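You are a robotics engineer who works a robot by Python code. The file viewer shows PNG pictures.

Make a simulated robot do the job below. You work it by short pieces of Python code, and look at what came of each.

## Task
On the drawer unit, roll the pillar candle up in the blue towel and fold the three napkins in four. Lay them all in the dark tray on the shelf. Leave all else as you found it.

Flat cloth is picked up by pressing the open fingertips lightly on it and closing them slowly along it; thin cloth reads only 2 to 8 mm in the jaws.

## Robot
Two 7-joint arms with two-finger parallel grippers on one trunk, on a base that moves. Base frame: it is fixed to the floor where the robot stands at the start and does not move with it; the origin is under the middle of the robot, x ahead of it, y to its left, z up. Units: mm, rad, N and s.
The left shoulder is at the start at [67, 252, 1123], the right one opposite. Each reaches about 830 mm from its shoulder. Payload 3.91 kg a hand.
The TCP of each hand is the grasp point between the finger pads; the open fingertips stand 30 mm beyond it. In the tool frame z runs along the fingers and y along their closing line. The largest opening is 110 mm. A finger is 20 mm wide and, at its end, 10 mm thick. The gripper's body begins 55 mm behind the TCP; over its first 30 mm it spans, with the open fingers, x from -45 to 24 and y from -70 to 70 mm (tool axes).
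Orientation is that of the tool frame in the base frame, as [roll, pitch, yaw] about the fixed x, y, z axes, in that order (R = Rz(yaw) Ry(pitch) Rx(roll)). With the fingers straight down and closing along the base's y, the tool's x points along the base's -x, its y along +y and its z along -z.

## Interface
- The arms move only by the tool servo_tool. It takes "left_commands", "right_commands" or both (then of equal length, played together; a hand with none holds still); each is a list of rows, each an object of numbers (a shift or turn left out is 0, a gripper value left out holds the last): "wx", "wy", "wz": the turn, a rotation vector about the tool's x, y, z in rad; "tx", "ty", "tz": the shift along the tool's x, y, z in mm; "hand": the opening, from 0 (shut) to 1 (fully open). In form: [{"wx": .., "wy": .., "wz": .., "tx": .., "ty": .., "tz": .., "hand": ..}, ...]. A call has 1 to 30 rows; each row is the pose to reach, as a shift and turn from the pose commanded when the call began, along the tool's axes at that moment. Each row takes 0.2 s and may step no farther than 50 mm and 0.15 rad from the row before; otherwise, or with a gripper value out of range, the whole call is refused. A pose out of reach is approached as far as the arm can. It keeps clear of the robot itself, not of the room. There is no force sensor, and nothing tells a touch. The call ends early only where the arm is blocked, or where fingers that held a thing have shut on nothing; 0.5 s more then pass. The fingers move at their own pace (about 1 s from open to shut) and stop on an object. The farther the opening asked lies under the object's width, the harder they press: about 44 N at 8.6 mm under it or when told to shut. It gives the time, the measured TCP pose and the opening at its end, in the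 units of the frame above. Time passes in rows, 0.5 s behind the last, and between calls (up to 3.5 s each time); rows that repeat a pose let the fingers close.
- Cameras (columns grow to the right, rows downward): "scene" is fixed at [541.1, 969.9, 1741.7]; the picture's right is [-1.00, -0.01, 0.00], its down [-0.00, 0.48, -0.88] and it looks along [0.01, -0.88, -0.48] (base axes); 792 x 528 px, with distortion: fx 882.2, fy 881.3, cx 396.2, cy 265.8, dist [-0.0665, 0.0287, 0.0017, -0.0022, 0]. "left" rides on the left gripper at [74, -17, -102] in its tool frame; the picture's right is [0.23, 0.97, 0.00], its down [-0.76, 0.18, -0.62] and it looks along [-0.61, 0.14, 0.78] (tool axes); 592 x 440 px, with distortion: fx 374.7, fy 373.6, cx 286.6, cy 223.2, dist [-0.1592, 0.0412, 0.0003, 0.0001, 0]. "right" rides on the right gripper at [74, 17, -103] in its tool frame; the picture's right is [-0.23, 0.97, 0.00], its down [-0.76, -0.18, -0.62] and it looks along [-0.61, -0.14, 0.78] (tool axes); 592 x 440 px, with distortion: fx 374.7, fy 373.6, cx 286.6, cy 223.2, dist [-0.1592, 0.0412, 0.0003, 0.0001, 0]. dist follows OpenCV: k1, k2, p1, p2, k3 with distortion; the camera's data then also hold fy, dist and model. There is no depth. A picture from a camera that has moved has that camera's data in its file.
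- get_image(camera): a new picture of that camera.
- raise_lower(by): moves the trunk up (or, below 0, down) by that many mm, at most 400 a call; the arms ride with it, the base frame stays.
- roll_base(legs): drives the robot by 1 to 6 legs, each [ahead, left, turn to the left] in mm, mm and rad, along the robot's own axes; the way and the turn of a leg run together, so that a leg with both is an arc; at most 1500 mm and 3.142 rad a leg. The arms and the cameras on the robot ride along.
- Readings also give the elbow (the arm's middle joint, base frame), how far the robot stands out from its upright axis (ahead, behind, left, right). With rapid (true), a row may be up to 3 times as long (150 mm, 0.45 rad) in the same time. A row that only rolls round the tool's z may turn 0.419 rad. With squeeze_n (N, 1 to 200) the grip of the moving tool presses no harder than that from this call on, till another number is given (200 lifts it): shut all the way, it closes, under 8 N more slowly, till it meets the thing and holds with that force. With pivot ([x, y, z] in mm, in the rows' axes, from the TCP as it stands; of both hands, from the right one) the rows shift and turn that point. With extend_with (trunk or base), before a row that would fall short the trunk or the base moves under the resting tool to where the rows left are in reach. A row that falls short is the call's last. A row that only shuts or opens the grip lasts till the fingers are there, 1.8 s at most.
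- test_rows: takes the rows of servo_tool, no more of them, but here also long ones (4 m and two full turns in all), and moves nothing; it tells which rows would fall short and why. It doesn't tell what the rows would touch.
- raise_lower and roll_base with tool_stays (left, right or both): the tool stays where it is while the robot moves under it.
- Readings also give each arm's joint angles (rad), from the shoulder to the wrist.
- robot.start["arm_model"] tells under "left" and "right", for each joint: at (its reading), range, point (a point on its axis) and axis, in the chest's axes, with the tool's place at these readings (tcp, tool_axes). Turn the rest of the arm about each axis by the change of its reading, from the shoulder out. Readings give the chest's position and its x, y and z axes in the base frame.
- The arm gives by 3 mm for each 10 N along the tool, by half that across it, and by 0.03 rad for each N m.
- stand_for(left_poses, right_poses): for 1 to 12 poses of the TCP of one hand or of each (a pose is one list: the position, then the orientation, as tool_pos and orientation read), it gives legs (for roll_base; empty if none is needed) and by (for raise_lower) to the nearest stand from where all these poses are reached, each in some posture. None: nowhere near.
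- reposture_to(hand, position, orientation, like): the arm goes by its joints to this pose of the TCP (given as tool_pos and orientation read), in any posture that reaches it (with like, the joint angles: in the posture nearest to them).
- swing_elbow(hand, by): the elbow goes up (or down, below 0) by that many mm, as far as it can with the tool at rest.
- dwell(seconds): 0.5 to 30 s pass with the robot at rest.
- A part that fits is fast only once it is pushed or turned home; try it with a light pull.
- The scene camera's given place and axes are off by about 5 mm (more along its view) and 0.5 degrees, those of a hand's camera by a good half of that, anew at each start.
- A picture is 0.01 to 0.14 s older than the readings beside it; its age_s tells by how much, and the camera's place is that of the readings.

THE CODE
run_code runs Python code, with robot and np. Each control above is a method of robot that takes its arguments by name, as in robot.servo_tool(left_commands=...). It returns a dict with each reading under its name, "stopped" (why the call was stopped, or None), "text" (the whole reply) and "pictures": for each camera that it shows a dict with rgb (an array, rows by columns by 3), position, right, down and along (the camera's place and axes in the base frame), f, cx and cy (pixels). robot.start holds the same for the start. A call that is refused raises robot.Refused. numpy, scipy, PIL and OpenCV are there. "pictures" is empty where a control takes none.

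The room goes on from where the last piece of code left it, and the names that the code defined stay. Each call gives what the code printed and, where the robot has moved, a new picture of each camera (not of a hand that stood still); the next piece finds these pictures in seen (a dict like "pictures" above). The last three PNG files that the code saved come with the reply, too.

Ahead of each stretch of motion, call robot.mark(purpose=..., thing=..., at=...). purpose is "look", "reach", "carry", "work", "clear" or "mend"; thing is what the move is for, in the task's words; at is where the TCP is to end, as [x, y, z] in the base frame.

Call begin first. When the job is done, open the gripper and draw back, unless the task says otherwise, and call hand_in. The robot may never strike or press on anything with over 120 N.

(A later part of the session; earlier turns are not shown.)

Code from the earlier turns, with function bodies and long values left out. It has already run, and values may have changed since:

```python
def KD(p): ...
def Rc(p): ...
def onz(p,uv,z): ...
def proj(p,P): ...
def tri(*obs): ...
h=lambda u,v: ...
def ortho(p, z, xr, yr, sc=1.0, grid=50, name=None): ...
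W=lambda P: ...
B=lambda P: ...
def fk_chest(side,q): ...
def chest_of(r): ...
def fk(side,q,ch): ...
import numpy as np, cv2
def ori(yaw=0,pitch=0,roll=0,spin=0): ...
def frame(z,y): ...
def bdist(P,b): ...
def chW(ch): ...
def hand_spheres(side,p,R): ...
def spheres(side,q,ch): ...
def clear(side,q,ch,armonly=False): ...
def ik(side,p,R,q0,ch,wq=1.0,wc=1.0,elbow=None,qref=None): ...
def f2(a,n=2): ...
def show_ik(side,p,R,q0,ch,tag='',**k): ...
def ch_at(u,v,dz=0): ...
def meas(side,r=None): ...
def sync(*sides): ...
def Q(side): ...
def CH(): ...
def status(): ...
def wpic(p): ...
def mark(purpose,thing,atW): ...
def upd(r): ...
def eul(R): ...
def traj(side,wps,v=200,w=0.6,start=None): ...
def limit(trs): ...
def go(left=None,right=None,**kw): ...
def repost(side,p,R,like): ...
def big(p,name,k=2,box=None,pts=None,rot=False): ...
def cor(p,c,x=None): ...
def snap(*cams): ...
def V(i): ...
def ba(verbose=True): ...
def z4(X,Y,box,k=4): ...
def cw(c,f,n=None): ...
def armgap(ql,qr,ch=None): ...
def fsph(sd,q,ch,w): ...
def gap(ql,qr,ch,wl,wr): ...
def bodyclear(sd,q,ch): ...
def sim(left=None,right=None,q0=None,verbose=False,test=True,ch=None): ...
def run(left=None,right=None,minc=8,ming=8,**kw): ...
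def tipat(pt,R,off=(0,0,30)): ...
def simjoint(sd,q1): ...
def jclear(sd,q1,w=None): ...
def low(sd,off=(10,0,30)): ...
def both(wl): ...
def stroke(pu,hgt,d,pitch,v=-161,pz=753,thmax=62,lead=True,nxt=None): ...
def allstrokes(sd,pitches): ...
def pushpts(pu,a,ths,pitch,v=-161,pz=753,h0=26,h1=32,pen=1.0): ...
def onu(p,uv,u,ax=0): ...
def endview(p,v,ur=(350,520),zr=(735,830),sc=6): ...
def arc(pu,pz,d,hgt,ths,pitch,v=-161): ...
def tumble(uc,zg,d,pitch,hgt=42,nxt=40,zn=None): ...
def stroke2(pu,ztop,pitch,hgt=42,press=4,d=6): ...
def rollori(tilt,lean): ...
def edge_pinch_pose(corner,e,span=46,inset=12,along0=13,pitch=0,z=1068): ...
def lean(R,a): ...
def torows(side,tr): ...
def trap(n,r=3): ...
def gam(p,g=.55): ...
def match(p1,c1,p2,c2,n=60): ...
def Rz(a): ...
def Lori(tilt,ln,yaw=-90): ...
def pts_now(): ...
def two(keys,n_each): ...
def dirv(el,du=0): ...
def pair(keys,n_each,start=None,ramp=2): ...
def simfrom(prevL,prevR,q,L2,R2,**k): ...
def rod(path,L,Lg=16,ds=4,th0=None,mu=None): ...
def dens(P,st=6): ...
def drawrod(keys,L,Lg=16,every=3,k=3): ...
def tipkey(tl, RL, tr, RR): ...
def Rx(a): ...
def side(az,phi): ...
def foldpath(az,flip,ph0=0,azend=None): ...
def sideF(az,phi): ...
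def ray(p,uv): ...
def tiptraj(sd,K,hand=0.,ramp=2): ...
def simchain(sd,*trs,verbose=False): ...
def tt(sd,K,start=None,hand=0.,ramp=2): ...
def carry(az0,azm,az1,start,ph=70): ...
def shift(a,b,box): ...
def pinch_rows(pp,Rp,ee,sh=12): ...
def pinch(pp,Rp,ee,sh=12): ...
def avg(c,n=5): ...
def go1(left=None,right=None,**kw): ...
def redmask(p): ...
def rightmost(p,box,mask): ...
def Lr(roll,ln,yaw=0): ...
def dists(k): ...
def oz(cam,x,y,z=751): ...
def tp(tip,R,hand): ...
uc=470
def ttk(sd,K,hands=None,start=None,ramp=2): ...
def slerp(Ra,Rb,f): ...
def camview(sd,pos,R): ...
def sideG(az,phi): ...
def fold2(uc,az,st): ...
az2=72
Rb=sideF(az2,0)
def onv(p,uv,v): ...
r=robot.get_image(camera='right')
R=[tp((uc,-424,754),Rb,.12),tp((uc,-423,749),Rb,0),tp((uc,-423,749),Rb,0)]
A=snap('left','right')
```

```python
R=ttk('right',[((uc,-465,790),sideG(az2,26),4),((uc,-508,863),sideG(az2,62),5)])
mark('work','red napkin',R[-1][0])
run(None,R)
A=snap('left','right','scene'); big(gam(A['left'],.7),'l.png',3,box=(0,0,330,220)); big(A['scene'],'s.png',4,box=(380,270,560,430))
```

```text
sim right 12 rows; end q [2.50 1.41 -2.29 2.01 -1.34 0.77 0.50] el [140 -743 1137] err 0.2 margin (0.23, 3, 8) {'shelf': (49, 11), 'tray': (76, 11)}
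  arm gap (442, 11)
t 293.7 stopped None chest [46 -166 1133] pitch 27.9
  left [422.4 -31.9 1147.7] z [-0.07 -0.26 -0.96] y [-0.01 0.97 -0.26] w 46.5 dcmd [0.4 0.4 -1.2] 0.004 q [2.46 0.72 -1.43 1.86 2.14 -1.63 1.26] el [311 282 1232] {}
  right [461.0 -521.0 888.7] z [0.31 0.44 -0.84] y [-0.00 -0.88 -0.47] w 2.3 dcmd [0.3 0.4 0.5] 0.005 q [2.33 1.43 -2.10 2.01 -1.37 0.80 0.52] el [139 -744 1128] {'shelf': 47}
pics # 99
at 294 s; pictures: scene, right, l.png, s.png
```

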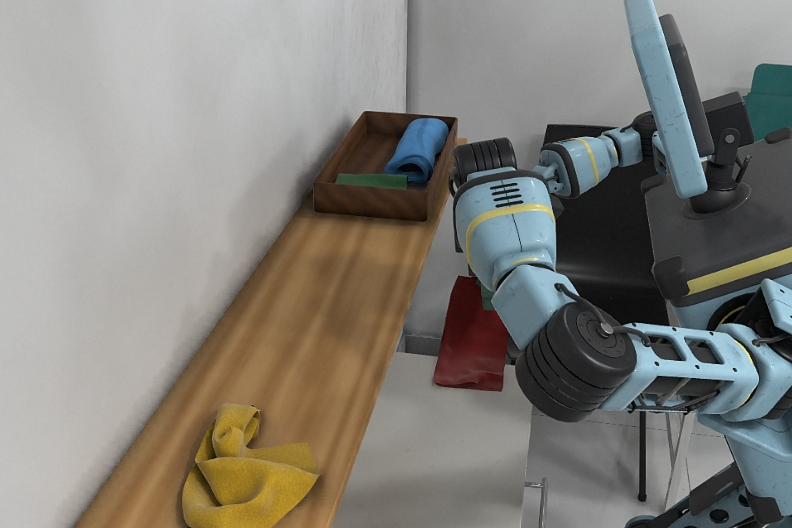

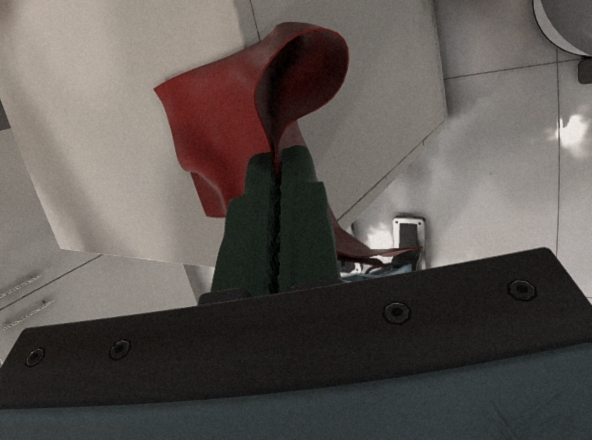

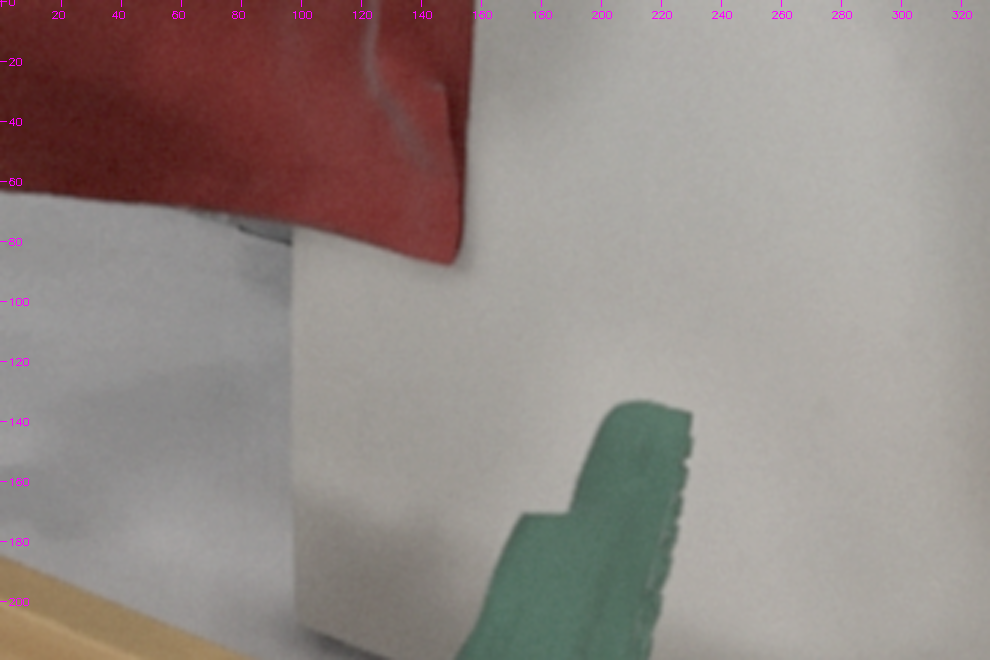

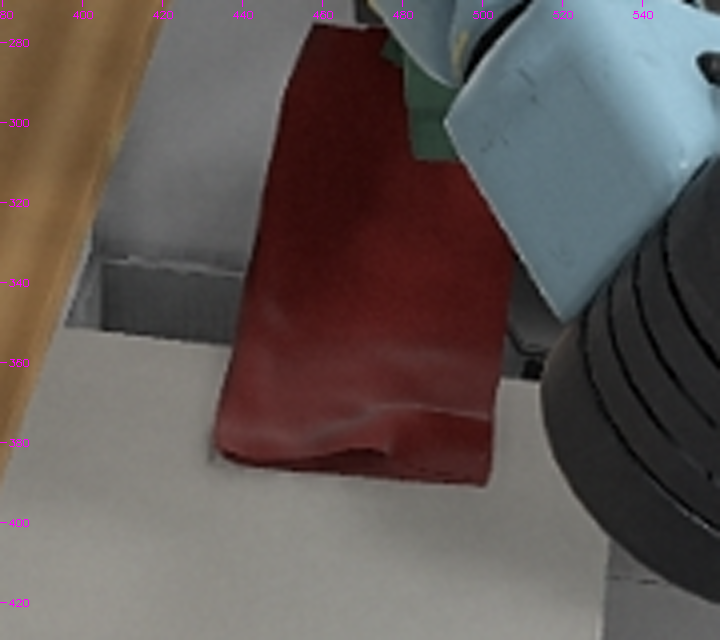

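```python
print(np.round(onz(A['left'],np.array((150,88.)),752)),np.round(onz(A['left'],np.array((157,10.)),751)))
print(np.round(onz(A['scene'],np.array((380+488/4,270+487/4)),751)),np.round(onz(A['scene'],np.array((380+222/4,270+461/4)),752)))
print(np.round(onz(A['right'],np.array((154,89.)),750)),np.round(onz(A['right'],np.array((206,216.)),749)),np.round(onz(A['right'],np.array((183,168.)),749)))
```

```text
[ 541. -319.  752.] [ 429. -320.  751.]
[ 406. -312.  751.] [ 531. -308.  752.]
[ 528. -311.  750.] [ 402. -328.  749.] [ 452. -317.  749.]
at 294 s; pictures: none, as the robot has not moved
```

```python
R=ttk('right',[((uc,-478,880),sideG(az2,76),2),((uc,-444,880),sideG(az2,88),2),((uc,-410,858),sideG(az2,98),2),((uc,-368,807),sideG(az2,108),3)])
run(None,R)
A=snap('left','right','scene'); big(gam(A['right'],.7),'r.png',2); big(A['scene'],'s.png',4,box=(380,270,560,430))
```

```text
sim right 10 rows; end q [2.22 0.55 -2.15 2.08 -2.03 1.38 1.59] el [360 -570 1156] err 0.1 margin (0.3, 4, 4) {'shelf': (23, 4), 'tray': (49, 4)}
  arm gap (212, 9)
t 296.3 stopped None chest [46 -166 1132] pitch 28.1
  left [422.6 -31.7 1147.9] z [-0.07 -0.26 -0.96] y [-0.01 0.97 -0.26] w 46.5 dcmd [0.6 0.5 -1.0] 0.004 q [2.46 0.71 -1.43 1.86 2.14 -1.64 1.26] el [311 282 1232] {}
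  right [460.6 -358.0 833.8] z [0.31 -0.29 -0.90] y [-0.00 -0.95 0.31] w 2.3 dcmd [-0.1 1.1 -0.3] 0.001 q [2.24 0.53 -2.17 2.08 -2.02 1.37 1.60] el [361 -566 1160] {}
pics # 100
at 296 s; pictures: scene, right, r.png, s.png
```

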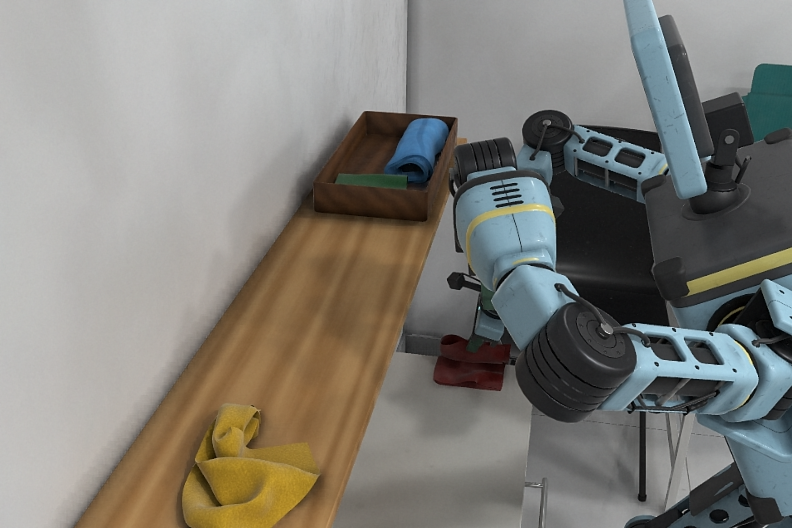

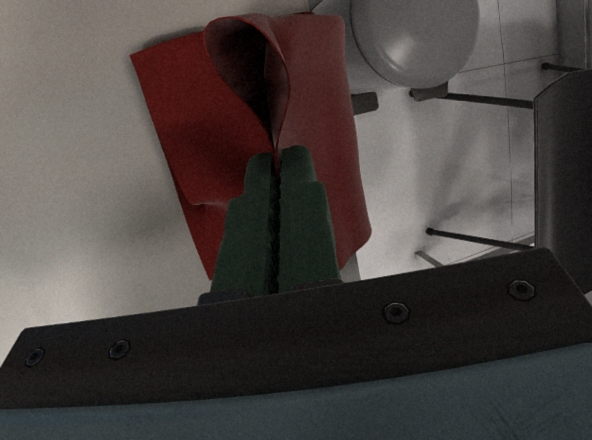

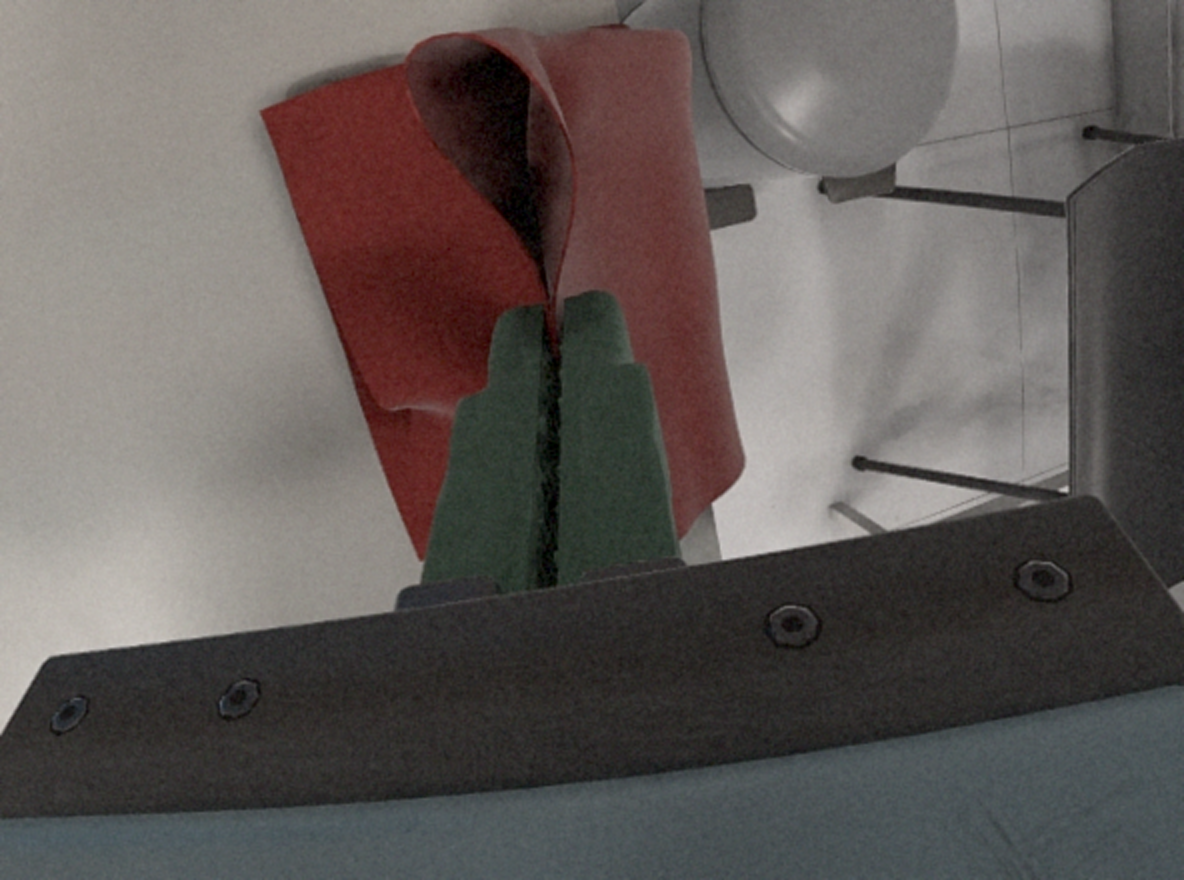

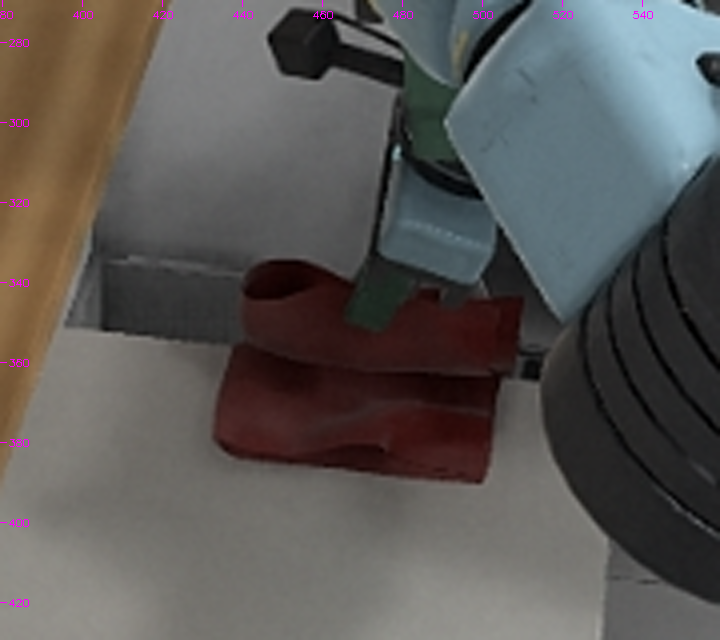

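```python
for n,(c,x,y,z) in dict(end1=('right',261,111,752),end2=('right',421,558,749),end3=('right',345,350,749),loop1=('right',688,40,755),loop2=('right',720,340,750),loop3=('right',745,465,750),edge=('right',617,10,747),edge2=('right',716,530,747)).items():
    print(n,oz(c,x,y,z))
print(np.round(onz(A['scene'],np.array((380+484/4,270+483/4)),751)),np.round(onz(A['scene'],np.array((380+222/4,270+455/4)),752)))
print(A['right']['position'])
big(gam(A['left'],.7),'l.png',4,box=(0,0,250,160))
```

```text
end1 [ 533.7 -318.4  752. ]
end2 [ 405.9 -322.5  749. ]
end3 [ 470.5 -320.6  749. ]
loop1 [ 528.2 -428.9  755. ]
loop2 [ 444.9 -424.5  750. ]
loop3 [ 403.5 -426.   750. ]
edge [ 540.3 -414.1  747. ]
edge2 [ 383.1 -413.9  747. ]
[ 408. -315.  751.] [ 532. -312.  752.]
[ 499. -341.  953.]
at 296 s; pictures: l.png
```

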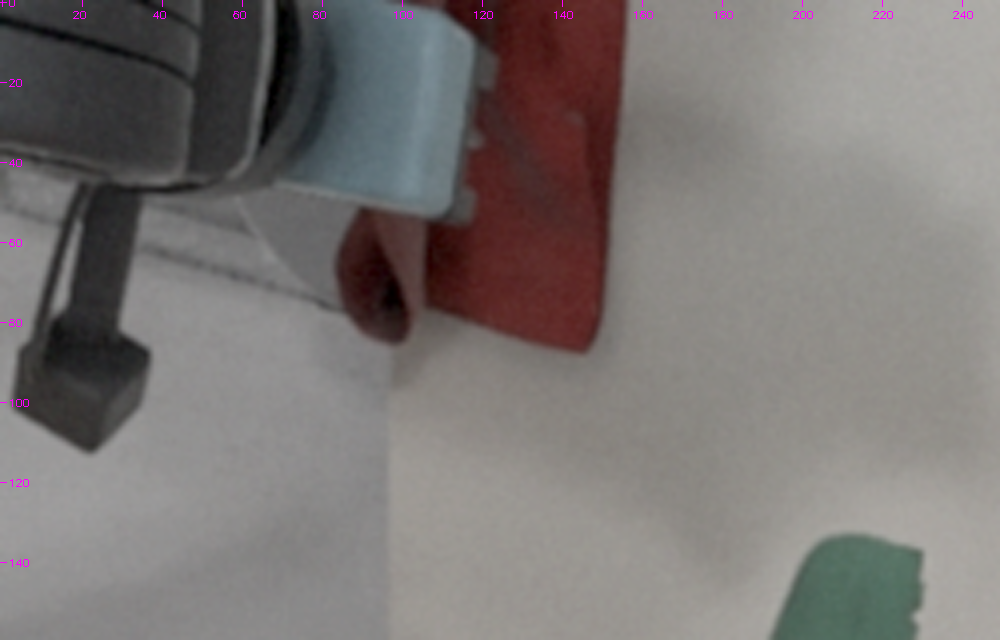

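```python
R=ttk('right',[((uc,-348,781),sideG(az2,115),2),((uc,-333,764),sideG(az2,120),2)])
Rl=sideG(az2,120)
R+=[tp((uc,-333,764),Rl,0),tp((uc,-333,767),Rl,.12),tp((uc,-333,772),Rl,.28),tp((uc,-333,772),Rl,.28)]
run(None,R[:5])
A=snap('left','right','scene'); big(gam(A['right'],.7),'r.png',2); big(A['scene'],'s.png',4,box=(380,270,560,430))
Rrel=R[5:]
```

```text
sim right 5 rows; end q [2.12 0.26 -2.21 1.88 -1.99 1.51 1.66] el [393 -479 1124] err 0.0 margin (0.36, 3, 4) {'shelf': (61, 4), 'unit': (45, 3)}
  arm gap (191, 4)
t 297.8 stopped None chest [46 -167 1131] pitch 28.1
  left [422.3 -32.1 1148.0] z [-0.07 -0.26 -0.96] y [-0.01 0.97 -0.26] w 46.5 dcmd [0.3 0.1 -0.9] 0.004 q [2.46 0.71 -1.43 1.85 2.14 -1.64 1.26] el [311 282 1231] {}
  right [460.7 -317.7 789.0] z [0.31 -0.47 -0.82] y [-0.00 -0.87 0.50] w 2.3 dcmd [-0.0 1.1 0.3] 0.004 q [2.13 0.25 -2.21 1.88 -1.98 1.50 1.67] el [392 -477 1127] {'unit': 46}
pics # 101
at 298 s; pictures: scene, right, r.png, s.png
```

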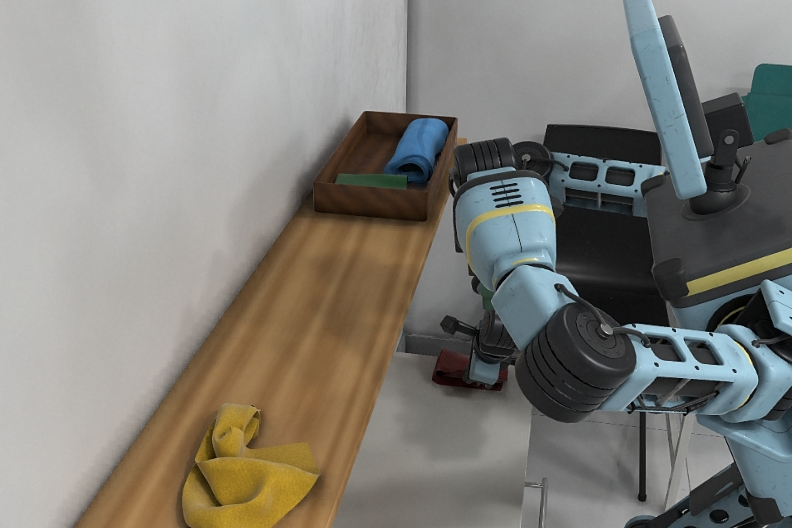

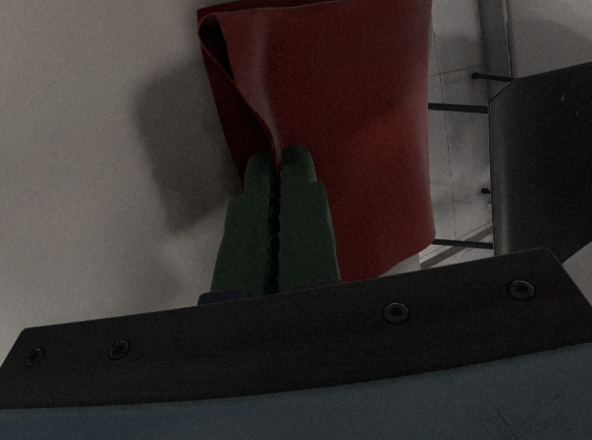

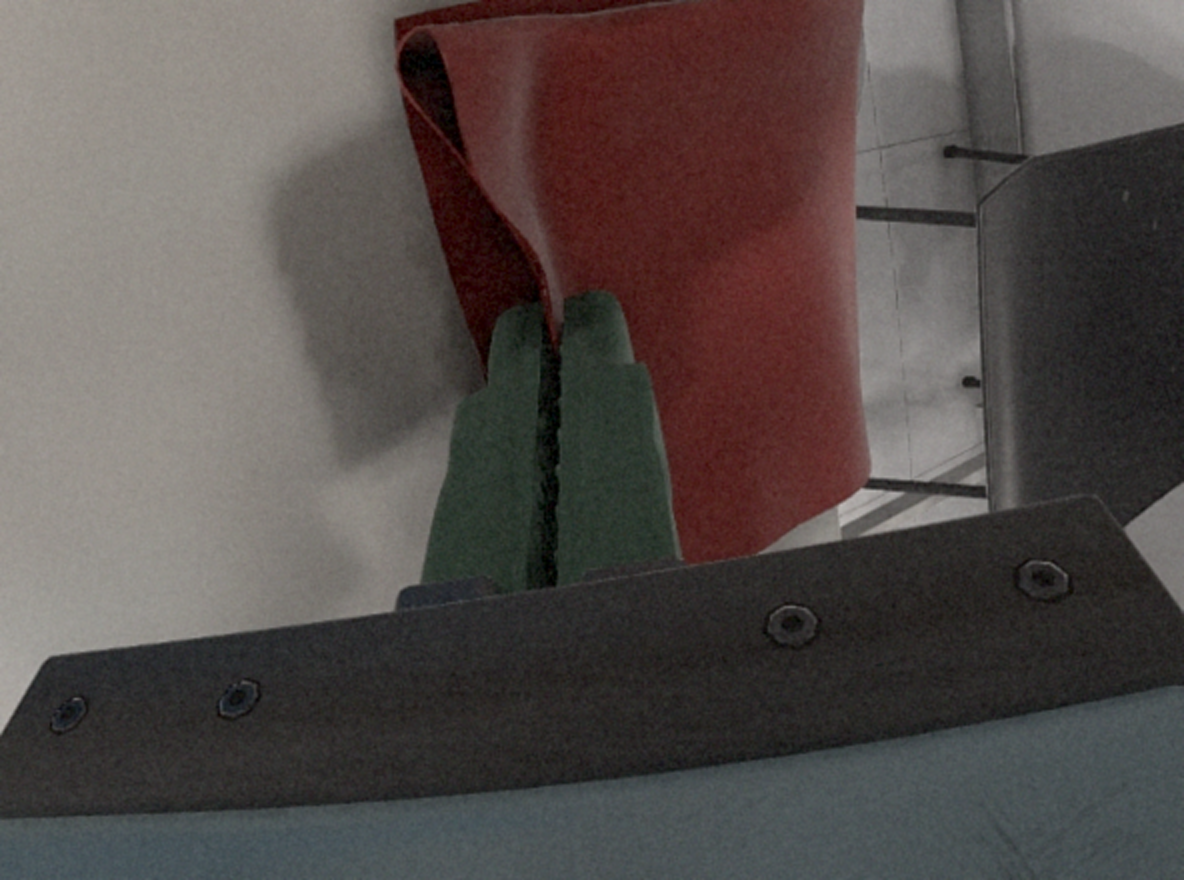

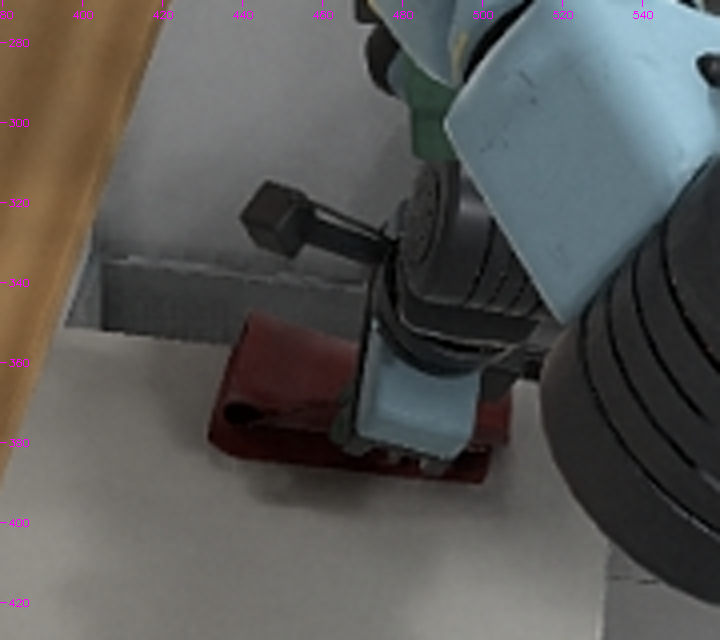

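```python
st=Rrel[-1]
Sw=ttk('right',[((uc,-330,798),sideG(70,112),2),((uc-8,-390,830),sideG(67,78),5),((uc-14,-475,800),sideG(64,32),6),((uc-16,-478,742),sideF(62,0),5)],hands=(.28,.3,.45,.5),start=st)
r=sim(None,Rrel+Sw)
if r['ok'] and r['clear']>15:
    mark('clear','red napkin',Sw[1][0]); run(None,Rrel[:2])
    mark('reach','red napkin',Sw[-1][0]); run(None,Sw)
    A=snap('left','right','scene'); big(gam(A['right'],.7),'r.png',2); big(A['scene'],'s.png',4,box=(380,270,560,430)); big(gam(A['left'],.7),'l.png',4,box=(0,0,250,160))
```

```text
sim right 26 rows; end q [1.22 1.13 -1.70 1.34 0.50 1.11 -1.11] el [175 -706 993] err 0.5 margin (0.25, 4, 10) {'shelf': (60, 2), 'unit': (48, 0)}
  arm gap (178, 4)
sim right 2 rows; end q [2.15 0.26 -2.21 1.89 -1.97 1.51 1.66] el [392 -480 1132] err 0.0 margin (0.35, 3, 0) {'shelf': (60, 1), 'unit': (48, 0)}
  arm gap (185, 1)
t 298.7 stopped None chest [46 -166 1131] pitch 28.1
  left [422.4 -31.9 1147.8] z [-0.07 -0.26 -0.96] y [-0.01 0.97 -0.26] w 46.5 dcmd [0.4 0.4 -1.1] 0.004 q [2.46 0.71 -1.43 1.85 2.14 -1.64 1.26] el [311 282 1231] {}
  right [460.4 -318.1 796.6] z [0.31 -0.47 -0.82] y [-0.00 -0.87 0.50] w 31.4 dcmd [-0.3 0.6 -0.1] 0.004 q [2.15 0.26 -2.21 1.90 -1.97 1.51 1.66] el [392 -480 1132] {'shelf': 60, 'unit': 53}
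sim right 23 rows; end q [1.22 1.13 -1.70 1.34 0.50 1.11 -1.11] el [175 -706 993] err 0.5 margin (0.25, 4, 7) {'shelf': (61, 0), 'unit': (61, 0)}
  arm gap (178, 1)
t 303.6 stopped None chest [46 -167 1132] pitch 28.0
  left [422.4 -31.9 1147.9] z [-0.07 -0.26 -0.96] y [-0.01 0.97 -0.26] w 46.5 dcmd [0.4 0.4 -1.0] 0.004 q [2.46 0.72 -1.43 1.86 2.14 -1.64 1.26] el [311 282 1232] {}
  right [439.9 -504.4 741.8] z [0.47 0.88 0.00] y [0.00 -0.00 -1.00] w 54.1 dcmd [-0.0 0.1 -0.2] 0.005 q [1.20 1.13 -1.67 1.33 0.48 1.11 -1.11] el [173 -705 992] {}
pics # 102
at 304 s; pictures: scene, right, r.png, s.png, l.png
```

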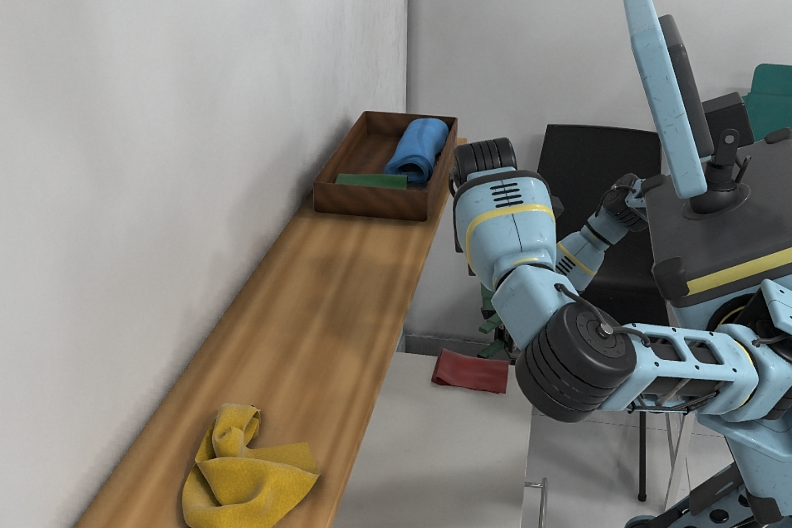

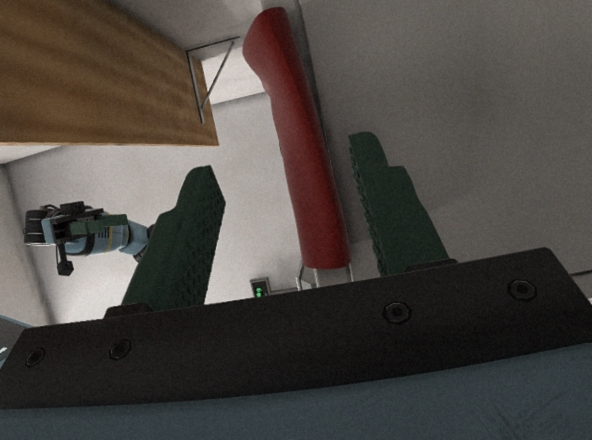

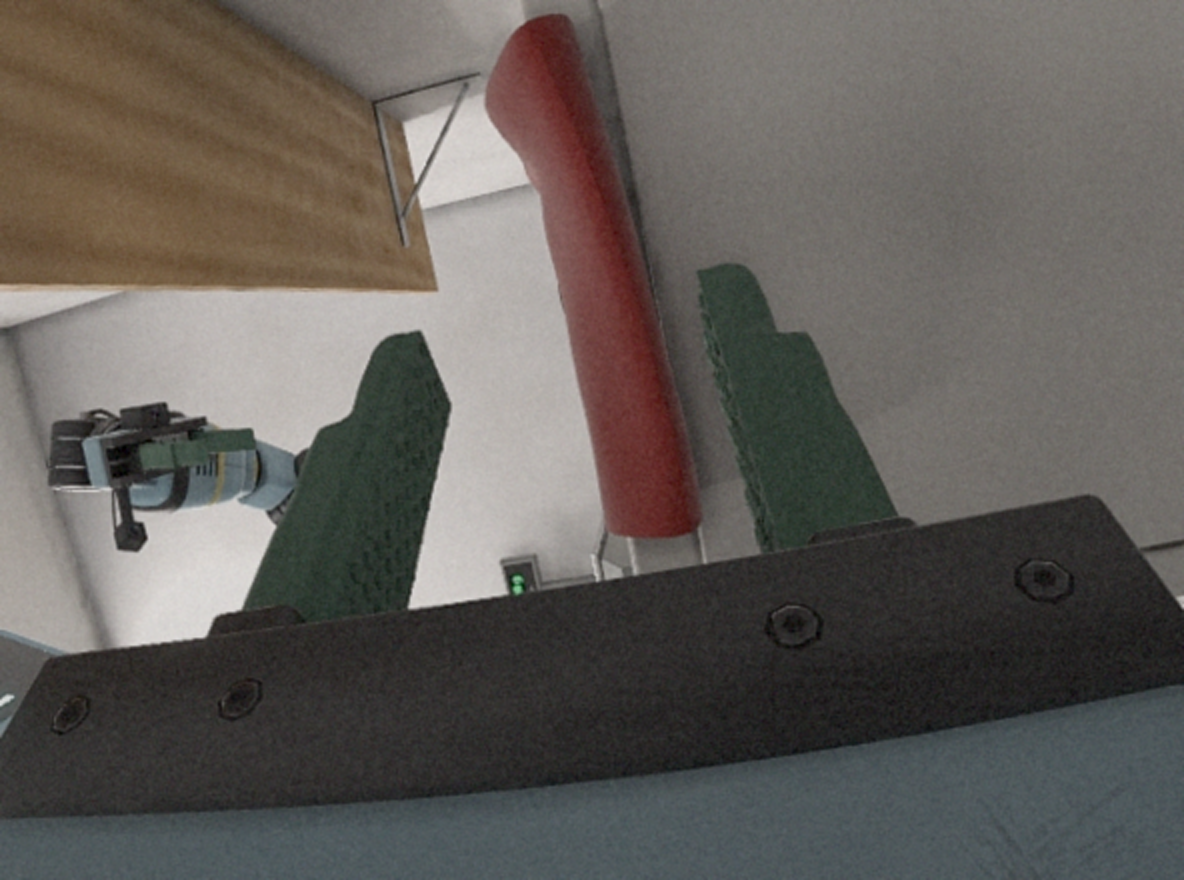

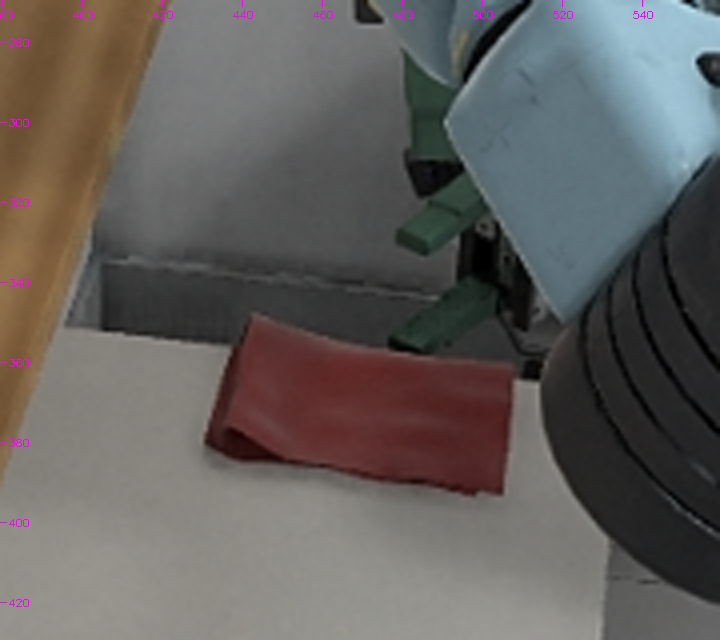

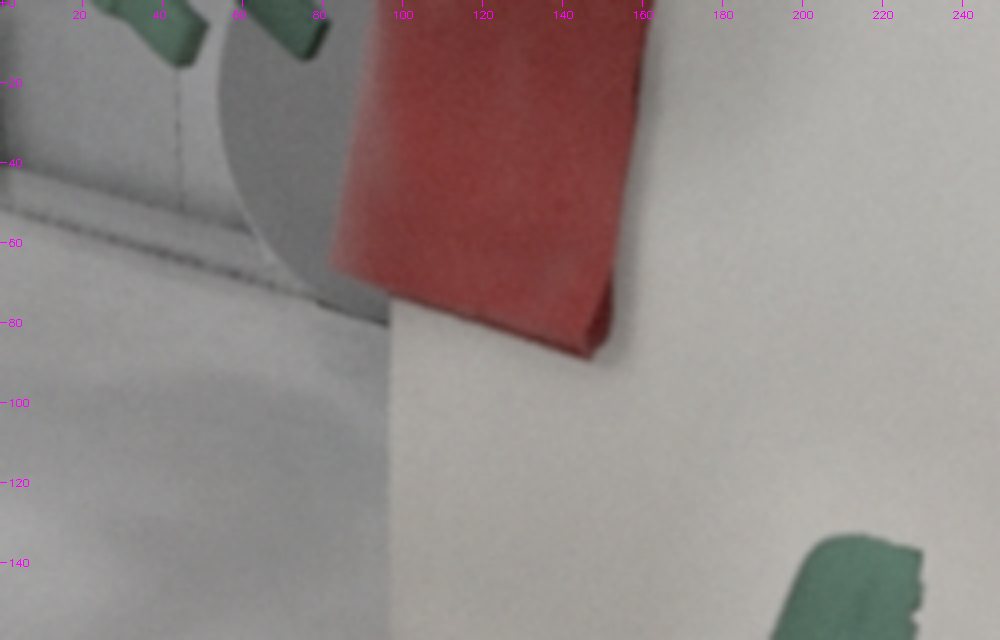

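```python
print(A['right']['position'])
for n,px in dict(bot1=(575,25),bot2=(635,230),bot3=(660,330),bot4=(700,525),top1=(486,95),top2=(545,215),top3=(565,330),top4=(608,530)).items():
    print(n,[np.round(onv(A['right'],h(*px),v)).tolist() for v in (-415,-425,-435)])
print([np.round(onz(A['left'],np.array(px,float),752)) for px in ((82,64),(88,30),(94,2),(97,100),(147,89),(153,75),(161,5))])
print([np.round(onz(A['scene'],np.array((380+x/4,270+y/4)),z)) for x,y,z in ((253,313,765),(514,365,755),(503,493,754),(206,440,760),(370,348,755))])
```

```text
[ 457.3 -628.9  722. ]
bot1 [[536.0, -415.0, 728.0], [532.0, -425.0, 728.0], [529.0, -435.0, 728.0]]
bot2 [[477.0, -415.0, 723.0], [476.0, -425.0, 723.0], [475.0, -435.0, 723.0]]
bot3 [[448.0, -415.0, 722.0], [449.0, -425.0, 722.0], [449.0, -435.0, 722.0]]
bot4 [[390.0, -415.0, 721.0], [393.0, -425.0, 721.0], [396.0, -435.0, 721.0]]
top1 [[523.0, -415.0, 757.0], [520.0, -425.0, 755.0], [517.0, -435.0, 754.0]]
top2 [[486.0, -415.0, 747.0], [485.0, -425.0, 746.0], [484.0, -435.0, 745.0]]
top3 [[453.0, -415.0, 748.0], [454.0, -425.0, 747.0], [454.0, -435.0, 746.0]]
top4 [[393.0, -415.0, 748.0], [396.0, -425.0, 747.0], [399.0, -435.0, 745.0]]
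[array([ 534., -444.,  752.]), array([ 480., -433.,  752.]), array([ 438., -423.,  752.]), array([ 585., -415.,  752.]), array([ 544., -325.,  752.]), array([ 520., -316.,  752.]), array([ 422., -314.,  752.])]
[array([ 532., -416.,  765.]), array([ 401., -410.,  755.]), array([ 398., -305.,  754.]), array([ 540., -312.,  760.]), array([ 473., -411.,  755.])]
at 304 s; pictures: none, as the robot has not moved
```

```python
Rc_=sideF(65,0)
R=[tp((462,-450,741),sideF(63,0),.5),tp((469,-428,741),Rc_,.5),tp((471,-420,742),Rc_,.48),tp((471,-420,745),Rc_,.36),tp((471,-420,748),Rc_,.22),tp((471,-420,749),Rc_,.1),tp((471,-420,749),Rc_,0),tp((471,-420,749),Rc_,0)]
mark('reach','red napkin',R[-1][0]); run(None,R)
A=snap('left','right','scene'); big(gam(A['right'],.6),'r.png',2); big(A['scene'],'s.png',4,box=(380,270,560,430)); big(gam(A['left'],.7),'l.png',4,box=(0,0,250,160))
```

```text
sim right 8 rows; end q [1.25 1.06 -1.67 1.40 0.46 0.99 -1.10] el [193 -694 984] err 0.0 margin (0.89, 3, 1) {'unit': (70, 7)}
  arm gap (475, 2)
t 310.7 stopped None chest [46 -167 1132] pitch 28.0
  left [422.4 -31.9 1147.9] z [-0.07 -0.26 -0.96] y [-0.01 0.97 -0.26] w 46.5 dcmd [0.4 0.4 -1.0] 0.004 q [2.46 0.72 -1.43 1.86 2.14 -1.64 1.26] el [311 282 1232] {}
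  right [458.7 -446.9 749.2] z [0.42 0.91 -0.00] y [-0.00 -0.00 -1.00] w 4.0 dcmd [0.4 0.3 0.2] 0.001 q [1.24 1.06 -1.64 1.41 0.45 0.98 -1.09] el [191 -694 983] {}
pics # 103
at 311 s; pictures: scene, right, r.png, s.png, l.png
```

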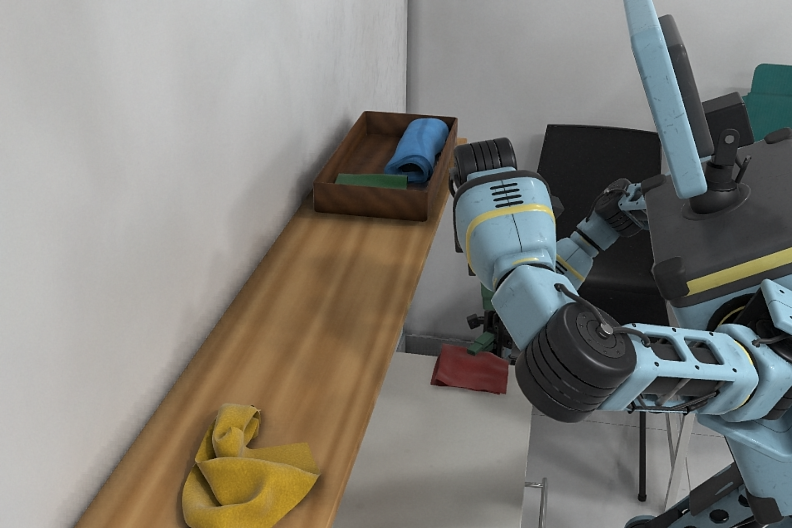

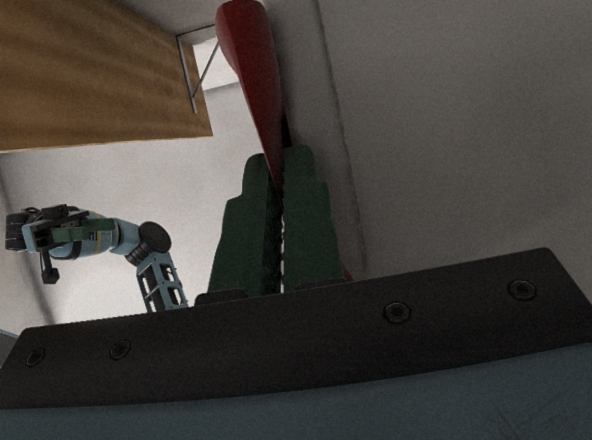

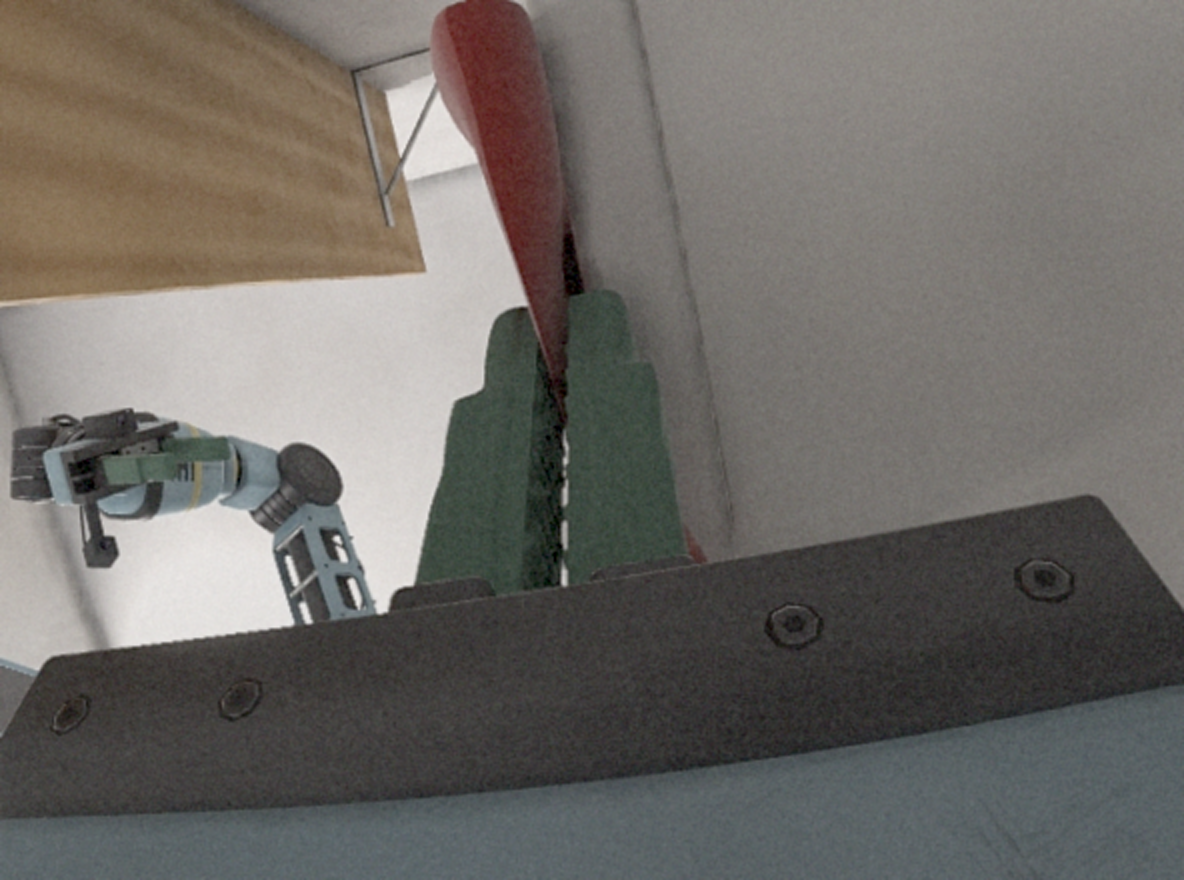

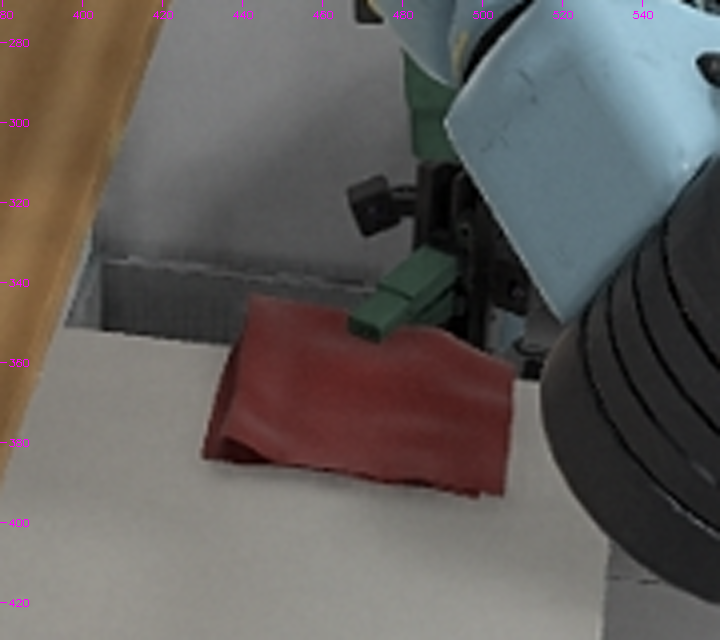

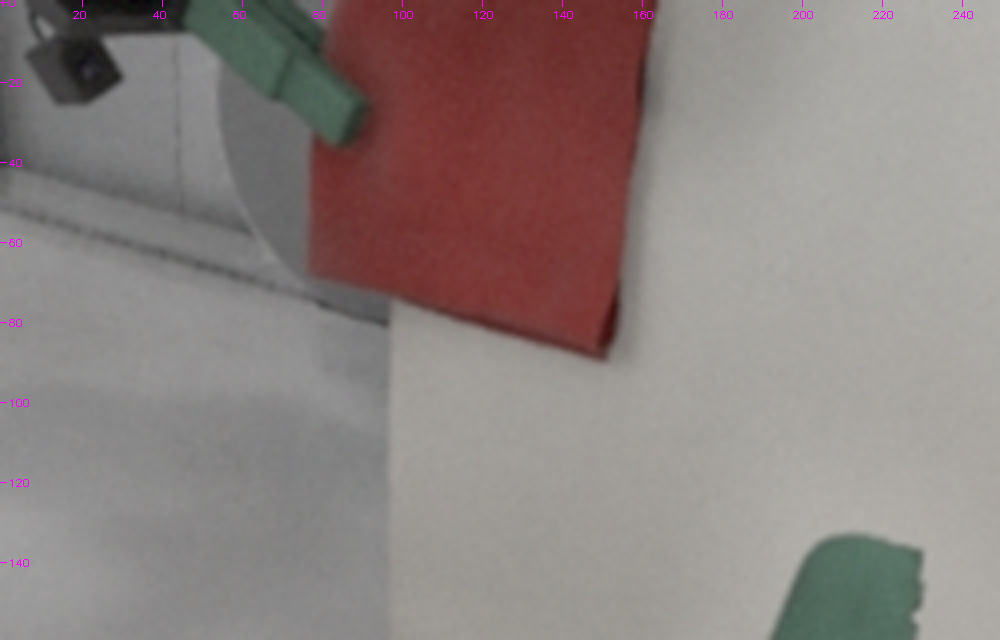

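```python
K=[((458,-414,800),sideF(69,22),4),((436,-412,885),sideF(75,52),5),((425,-450,1040),sideF(78,72),5),((460,-465,1225),sideF(73,74),6),((560,-445,1268),sideF(67,79),4),
   ((692,-345,1254),sideF(65,78),5),((694,-330,1222),sideF(65,74),2),((694,-385,1203),sideF(65,72),3),((694,-432,1166),sideF(65,74),3)]
R=ttk('right',K)
r=sim(None,R)
print(np.round([p+Rr@[0,0,30] for p,Rr,_ in R]).tolist())
```

```text
sim right 37 rows; end q [2.46 0.60 -1.54 1.00 -1.38 1.45 0.51] el [333 -581 1236] err 0.4 margin (0.18, 1, 16) {'shelf': (49, 10), 'unit': (70, 0), 'wall': (76, 29), 'tray': (69, 11)}
  arm gap (264, 29)
[[470.0, -419.0, 753.0], [468.0, -418.0, 761.0], [465.0, -416.0, 774.0], [461.0, -415.0, 788.0], [457.0, -414.0, 803.0], [452.0, -413.0, 819.0], [447.0, -413.0, 835.0], [442.0, -412.0, 853.0], [438.0, -412.0, 874.0], [434.0, -413.0, 897.0], [431.0, -420.0, 927.0], [428.0, -430.0, 961.0], [426.0, -441.0, 997.0], [425.0, -449.0, 1032.0], [426.0, -453.0, 1066.0], [429.0, -457.0, 1103.0], [435.0, -460.0, 1141.0], [442.0, -463.0, 1176.0], [451.0, -464.0, 1206.0], [461.0, -465.0, 1226.0], [480.0, -463.0, 1243.0], [508.0, -458.0, 1257.0], [539.0, -451.0, 1266.0], [569.0, -442.0, 1268.0], [602.0, -424.0, 1267.0], [639.0, -398.0, 1265.0], [670.0, -372.0, 1261.0], [689.0, -351.0, 1256.0], [693.0, -339.0, 1247.0], [694.0, -331.0, 1226.0], [694.0, -336.0, 1216.0], [694.0, -358.0, 1211.0], [694.0, -382.0, 1204.0], [694.0, -400.0, 1194.0], [694.0, -416.0, 1181.0], [694.0, -427.0, 1171.0], [694.0, -432.0, 1166.0]]
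at 311 s; pictures: scene
```

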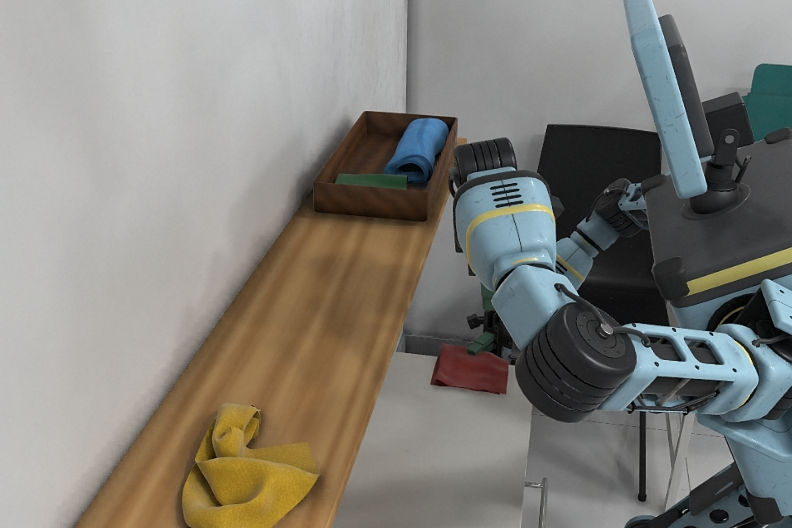

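```python
mark('carry','red napkin',tipat(np.array([694,-474,1112.]),sideF(65,80)))
run(None,R)
A=snap('right','scene'); big(gam(A['right'],.7),'r.png',2); big(A['scene'],'s.png',4,box=(290,80,480,240))
```

```text
sim right 37 rows; end q [2.46 0.60 -1.54 1.00 -1.38 1.45 0.51] el [333 -581 1236] err 0.4 margin (0.18, 1, 16) {'shelf': (49, 10), 'unit': (70, 0), 'wall': (76, 29), 'tray': (69, 11)}
  arm gap (264, 29)
t 319.1 stopped None chest [46 -166 1132] pitch 28.0
  left [422.5 -31.8 1147.9] z [-0.07 -0.26 -0.96] y [-0.01 0.97 -0.26] w 46.5 dcmd [0.5 0.5 -1.0] 0.004 q [2.46 0.72 -1.43 1.86 2.14 -1.64 1.26] el [311 282 1232] {}
  right [682.3 -439.1 1191.8] z [0.42 0.25 -0.87] y [-0.00 -0.96 -0.28] w 4.0 dcmd [0.9 0.4 -0.3] 0.005 q [2.46 0.59 -1.56 0.99 -1.36 1.45 0.50] el [333 -578 1239] {}
pics # 104
at 319 s; pictures: scene, right, r.png, s.png
```

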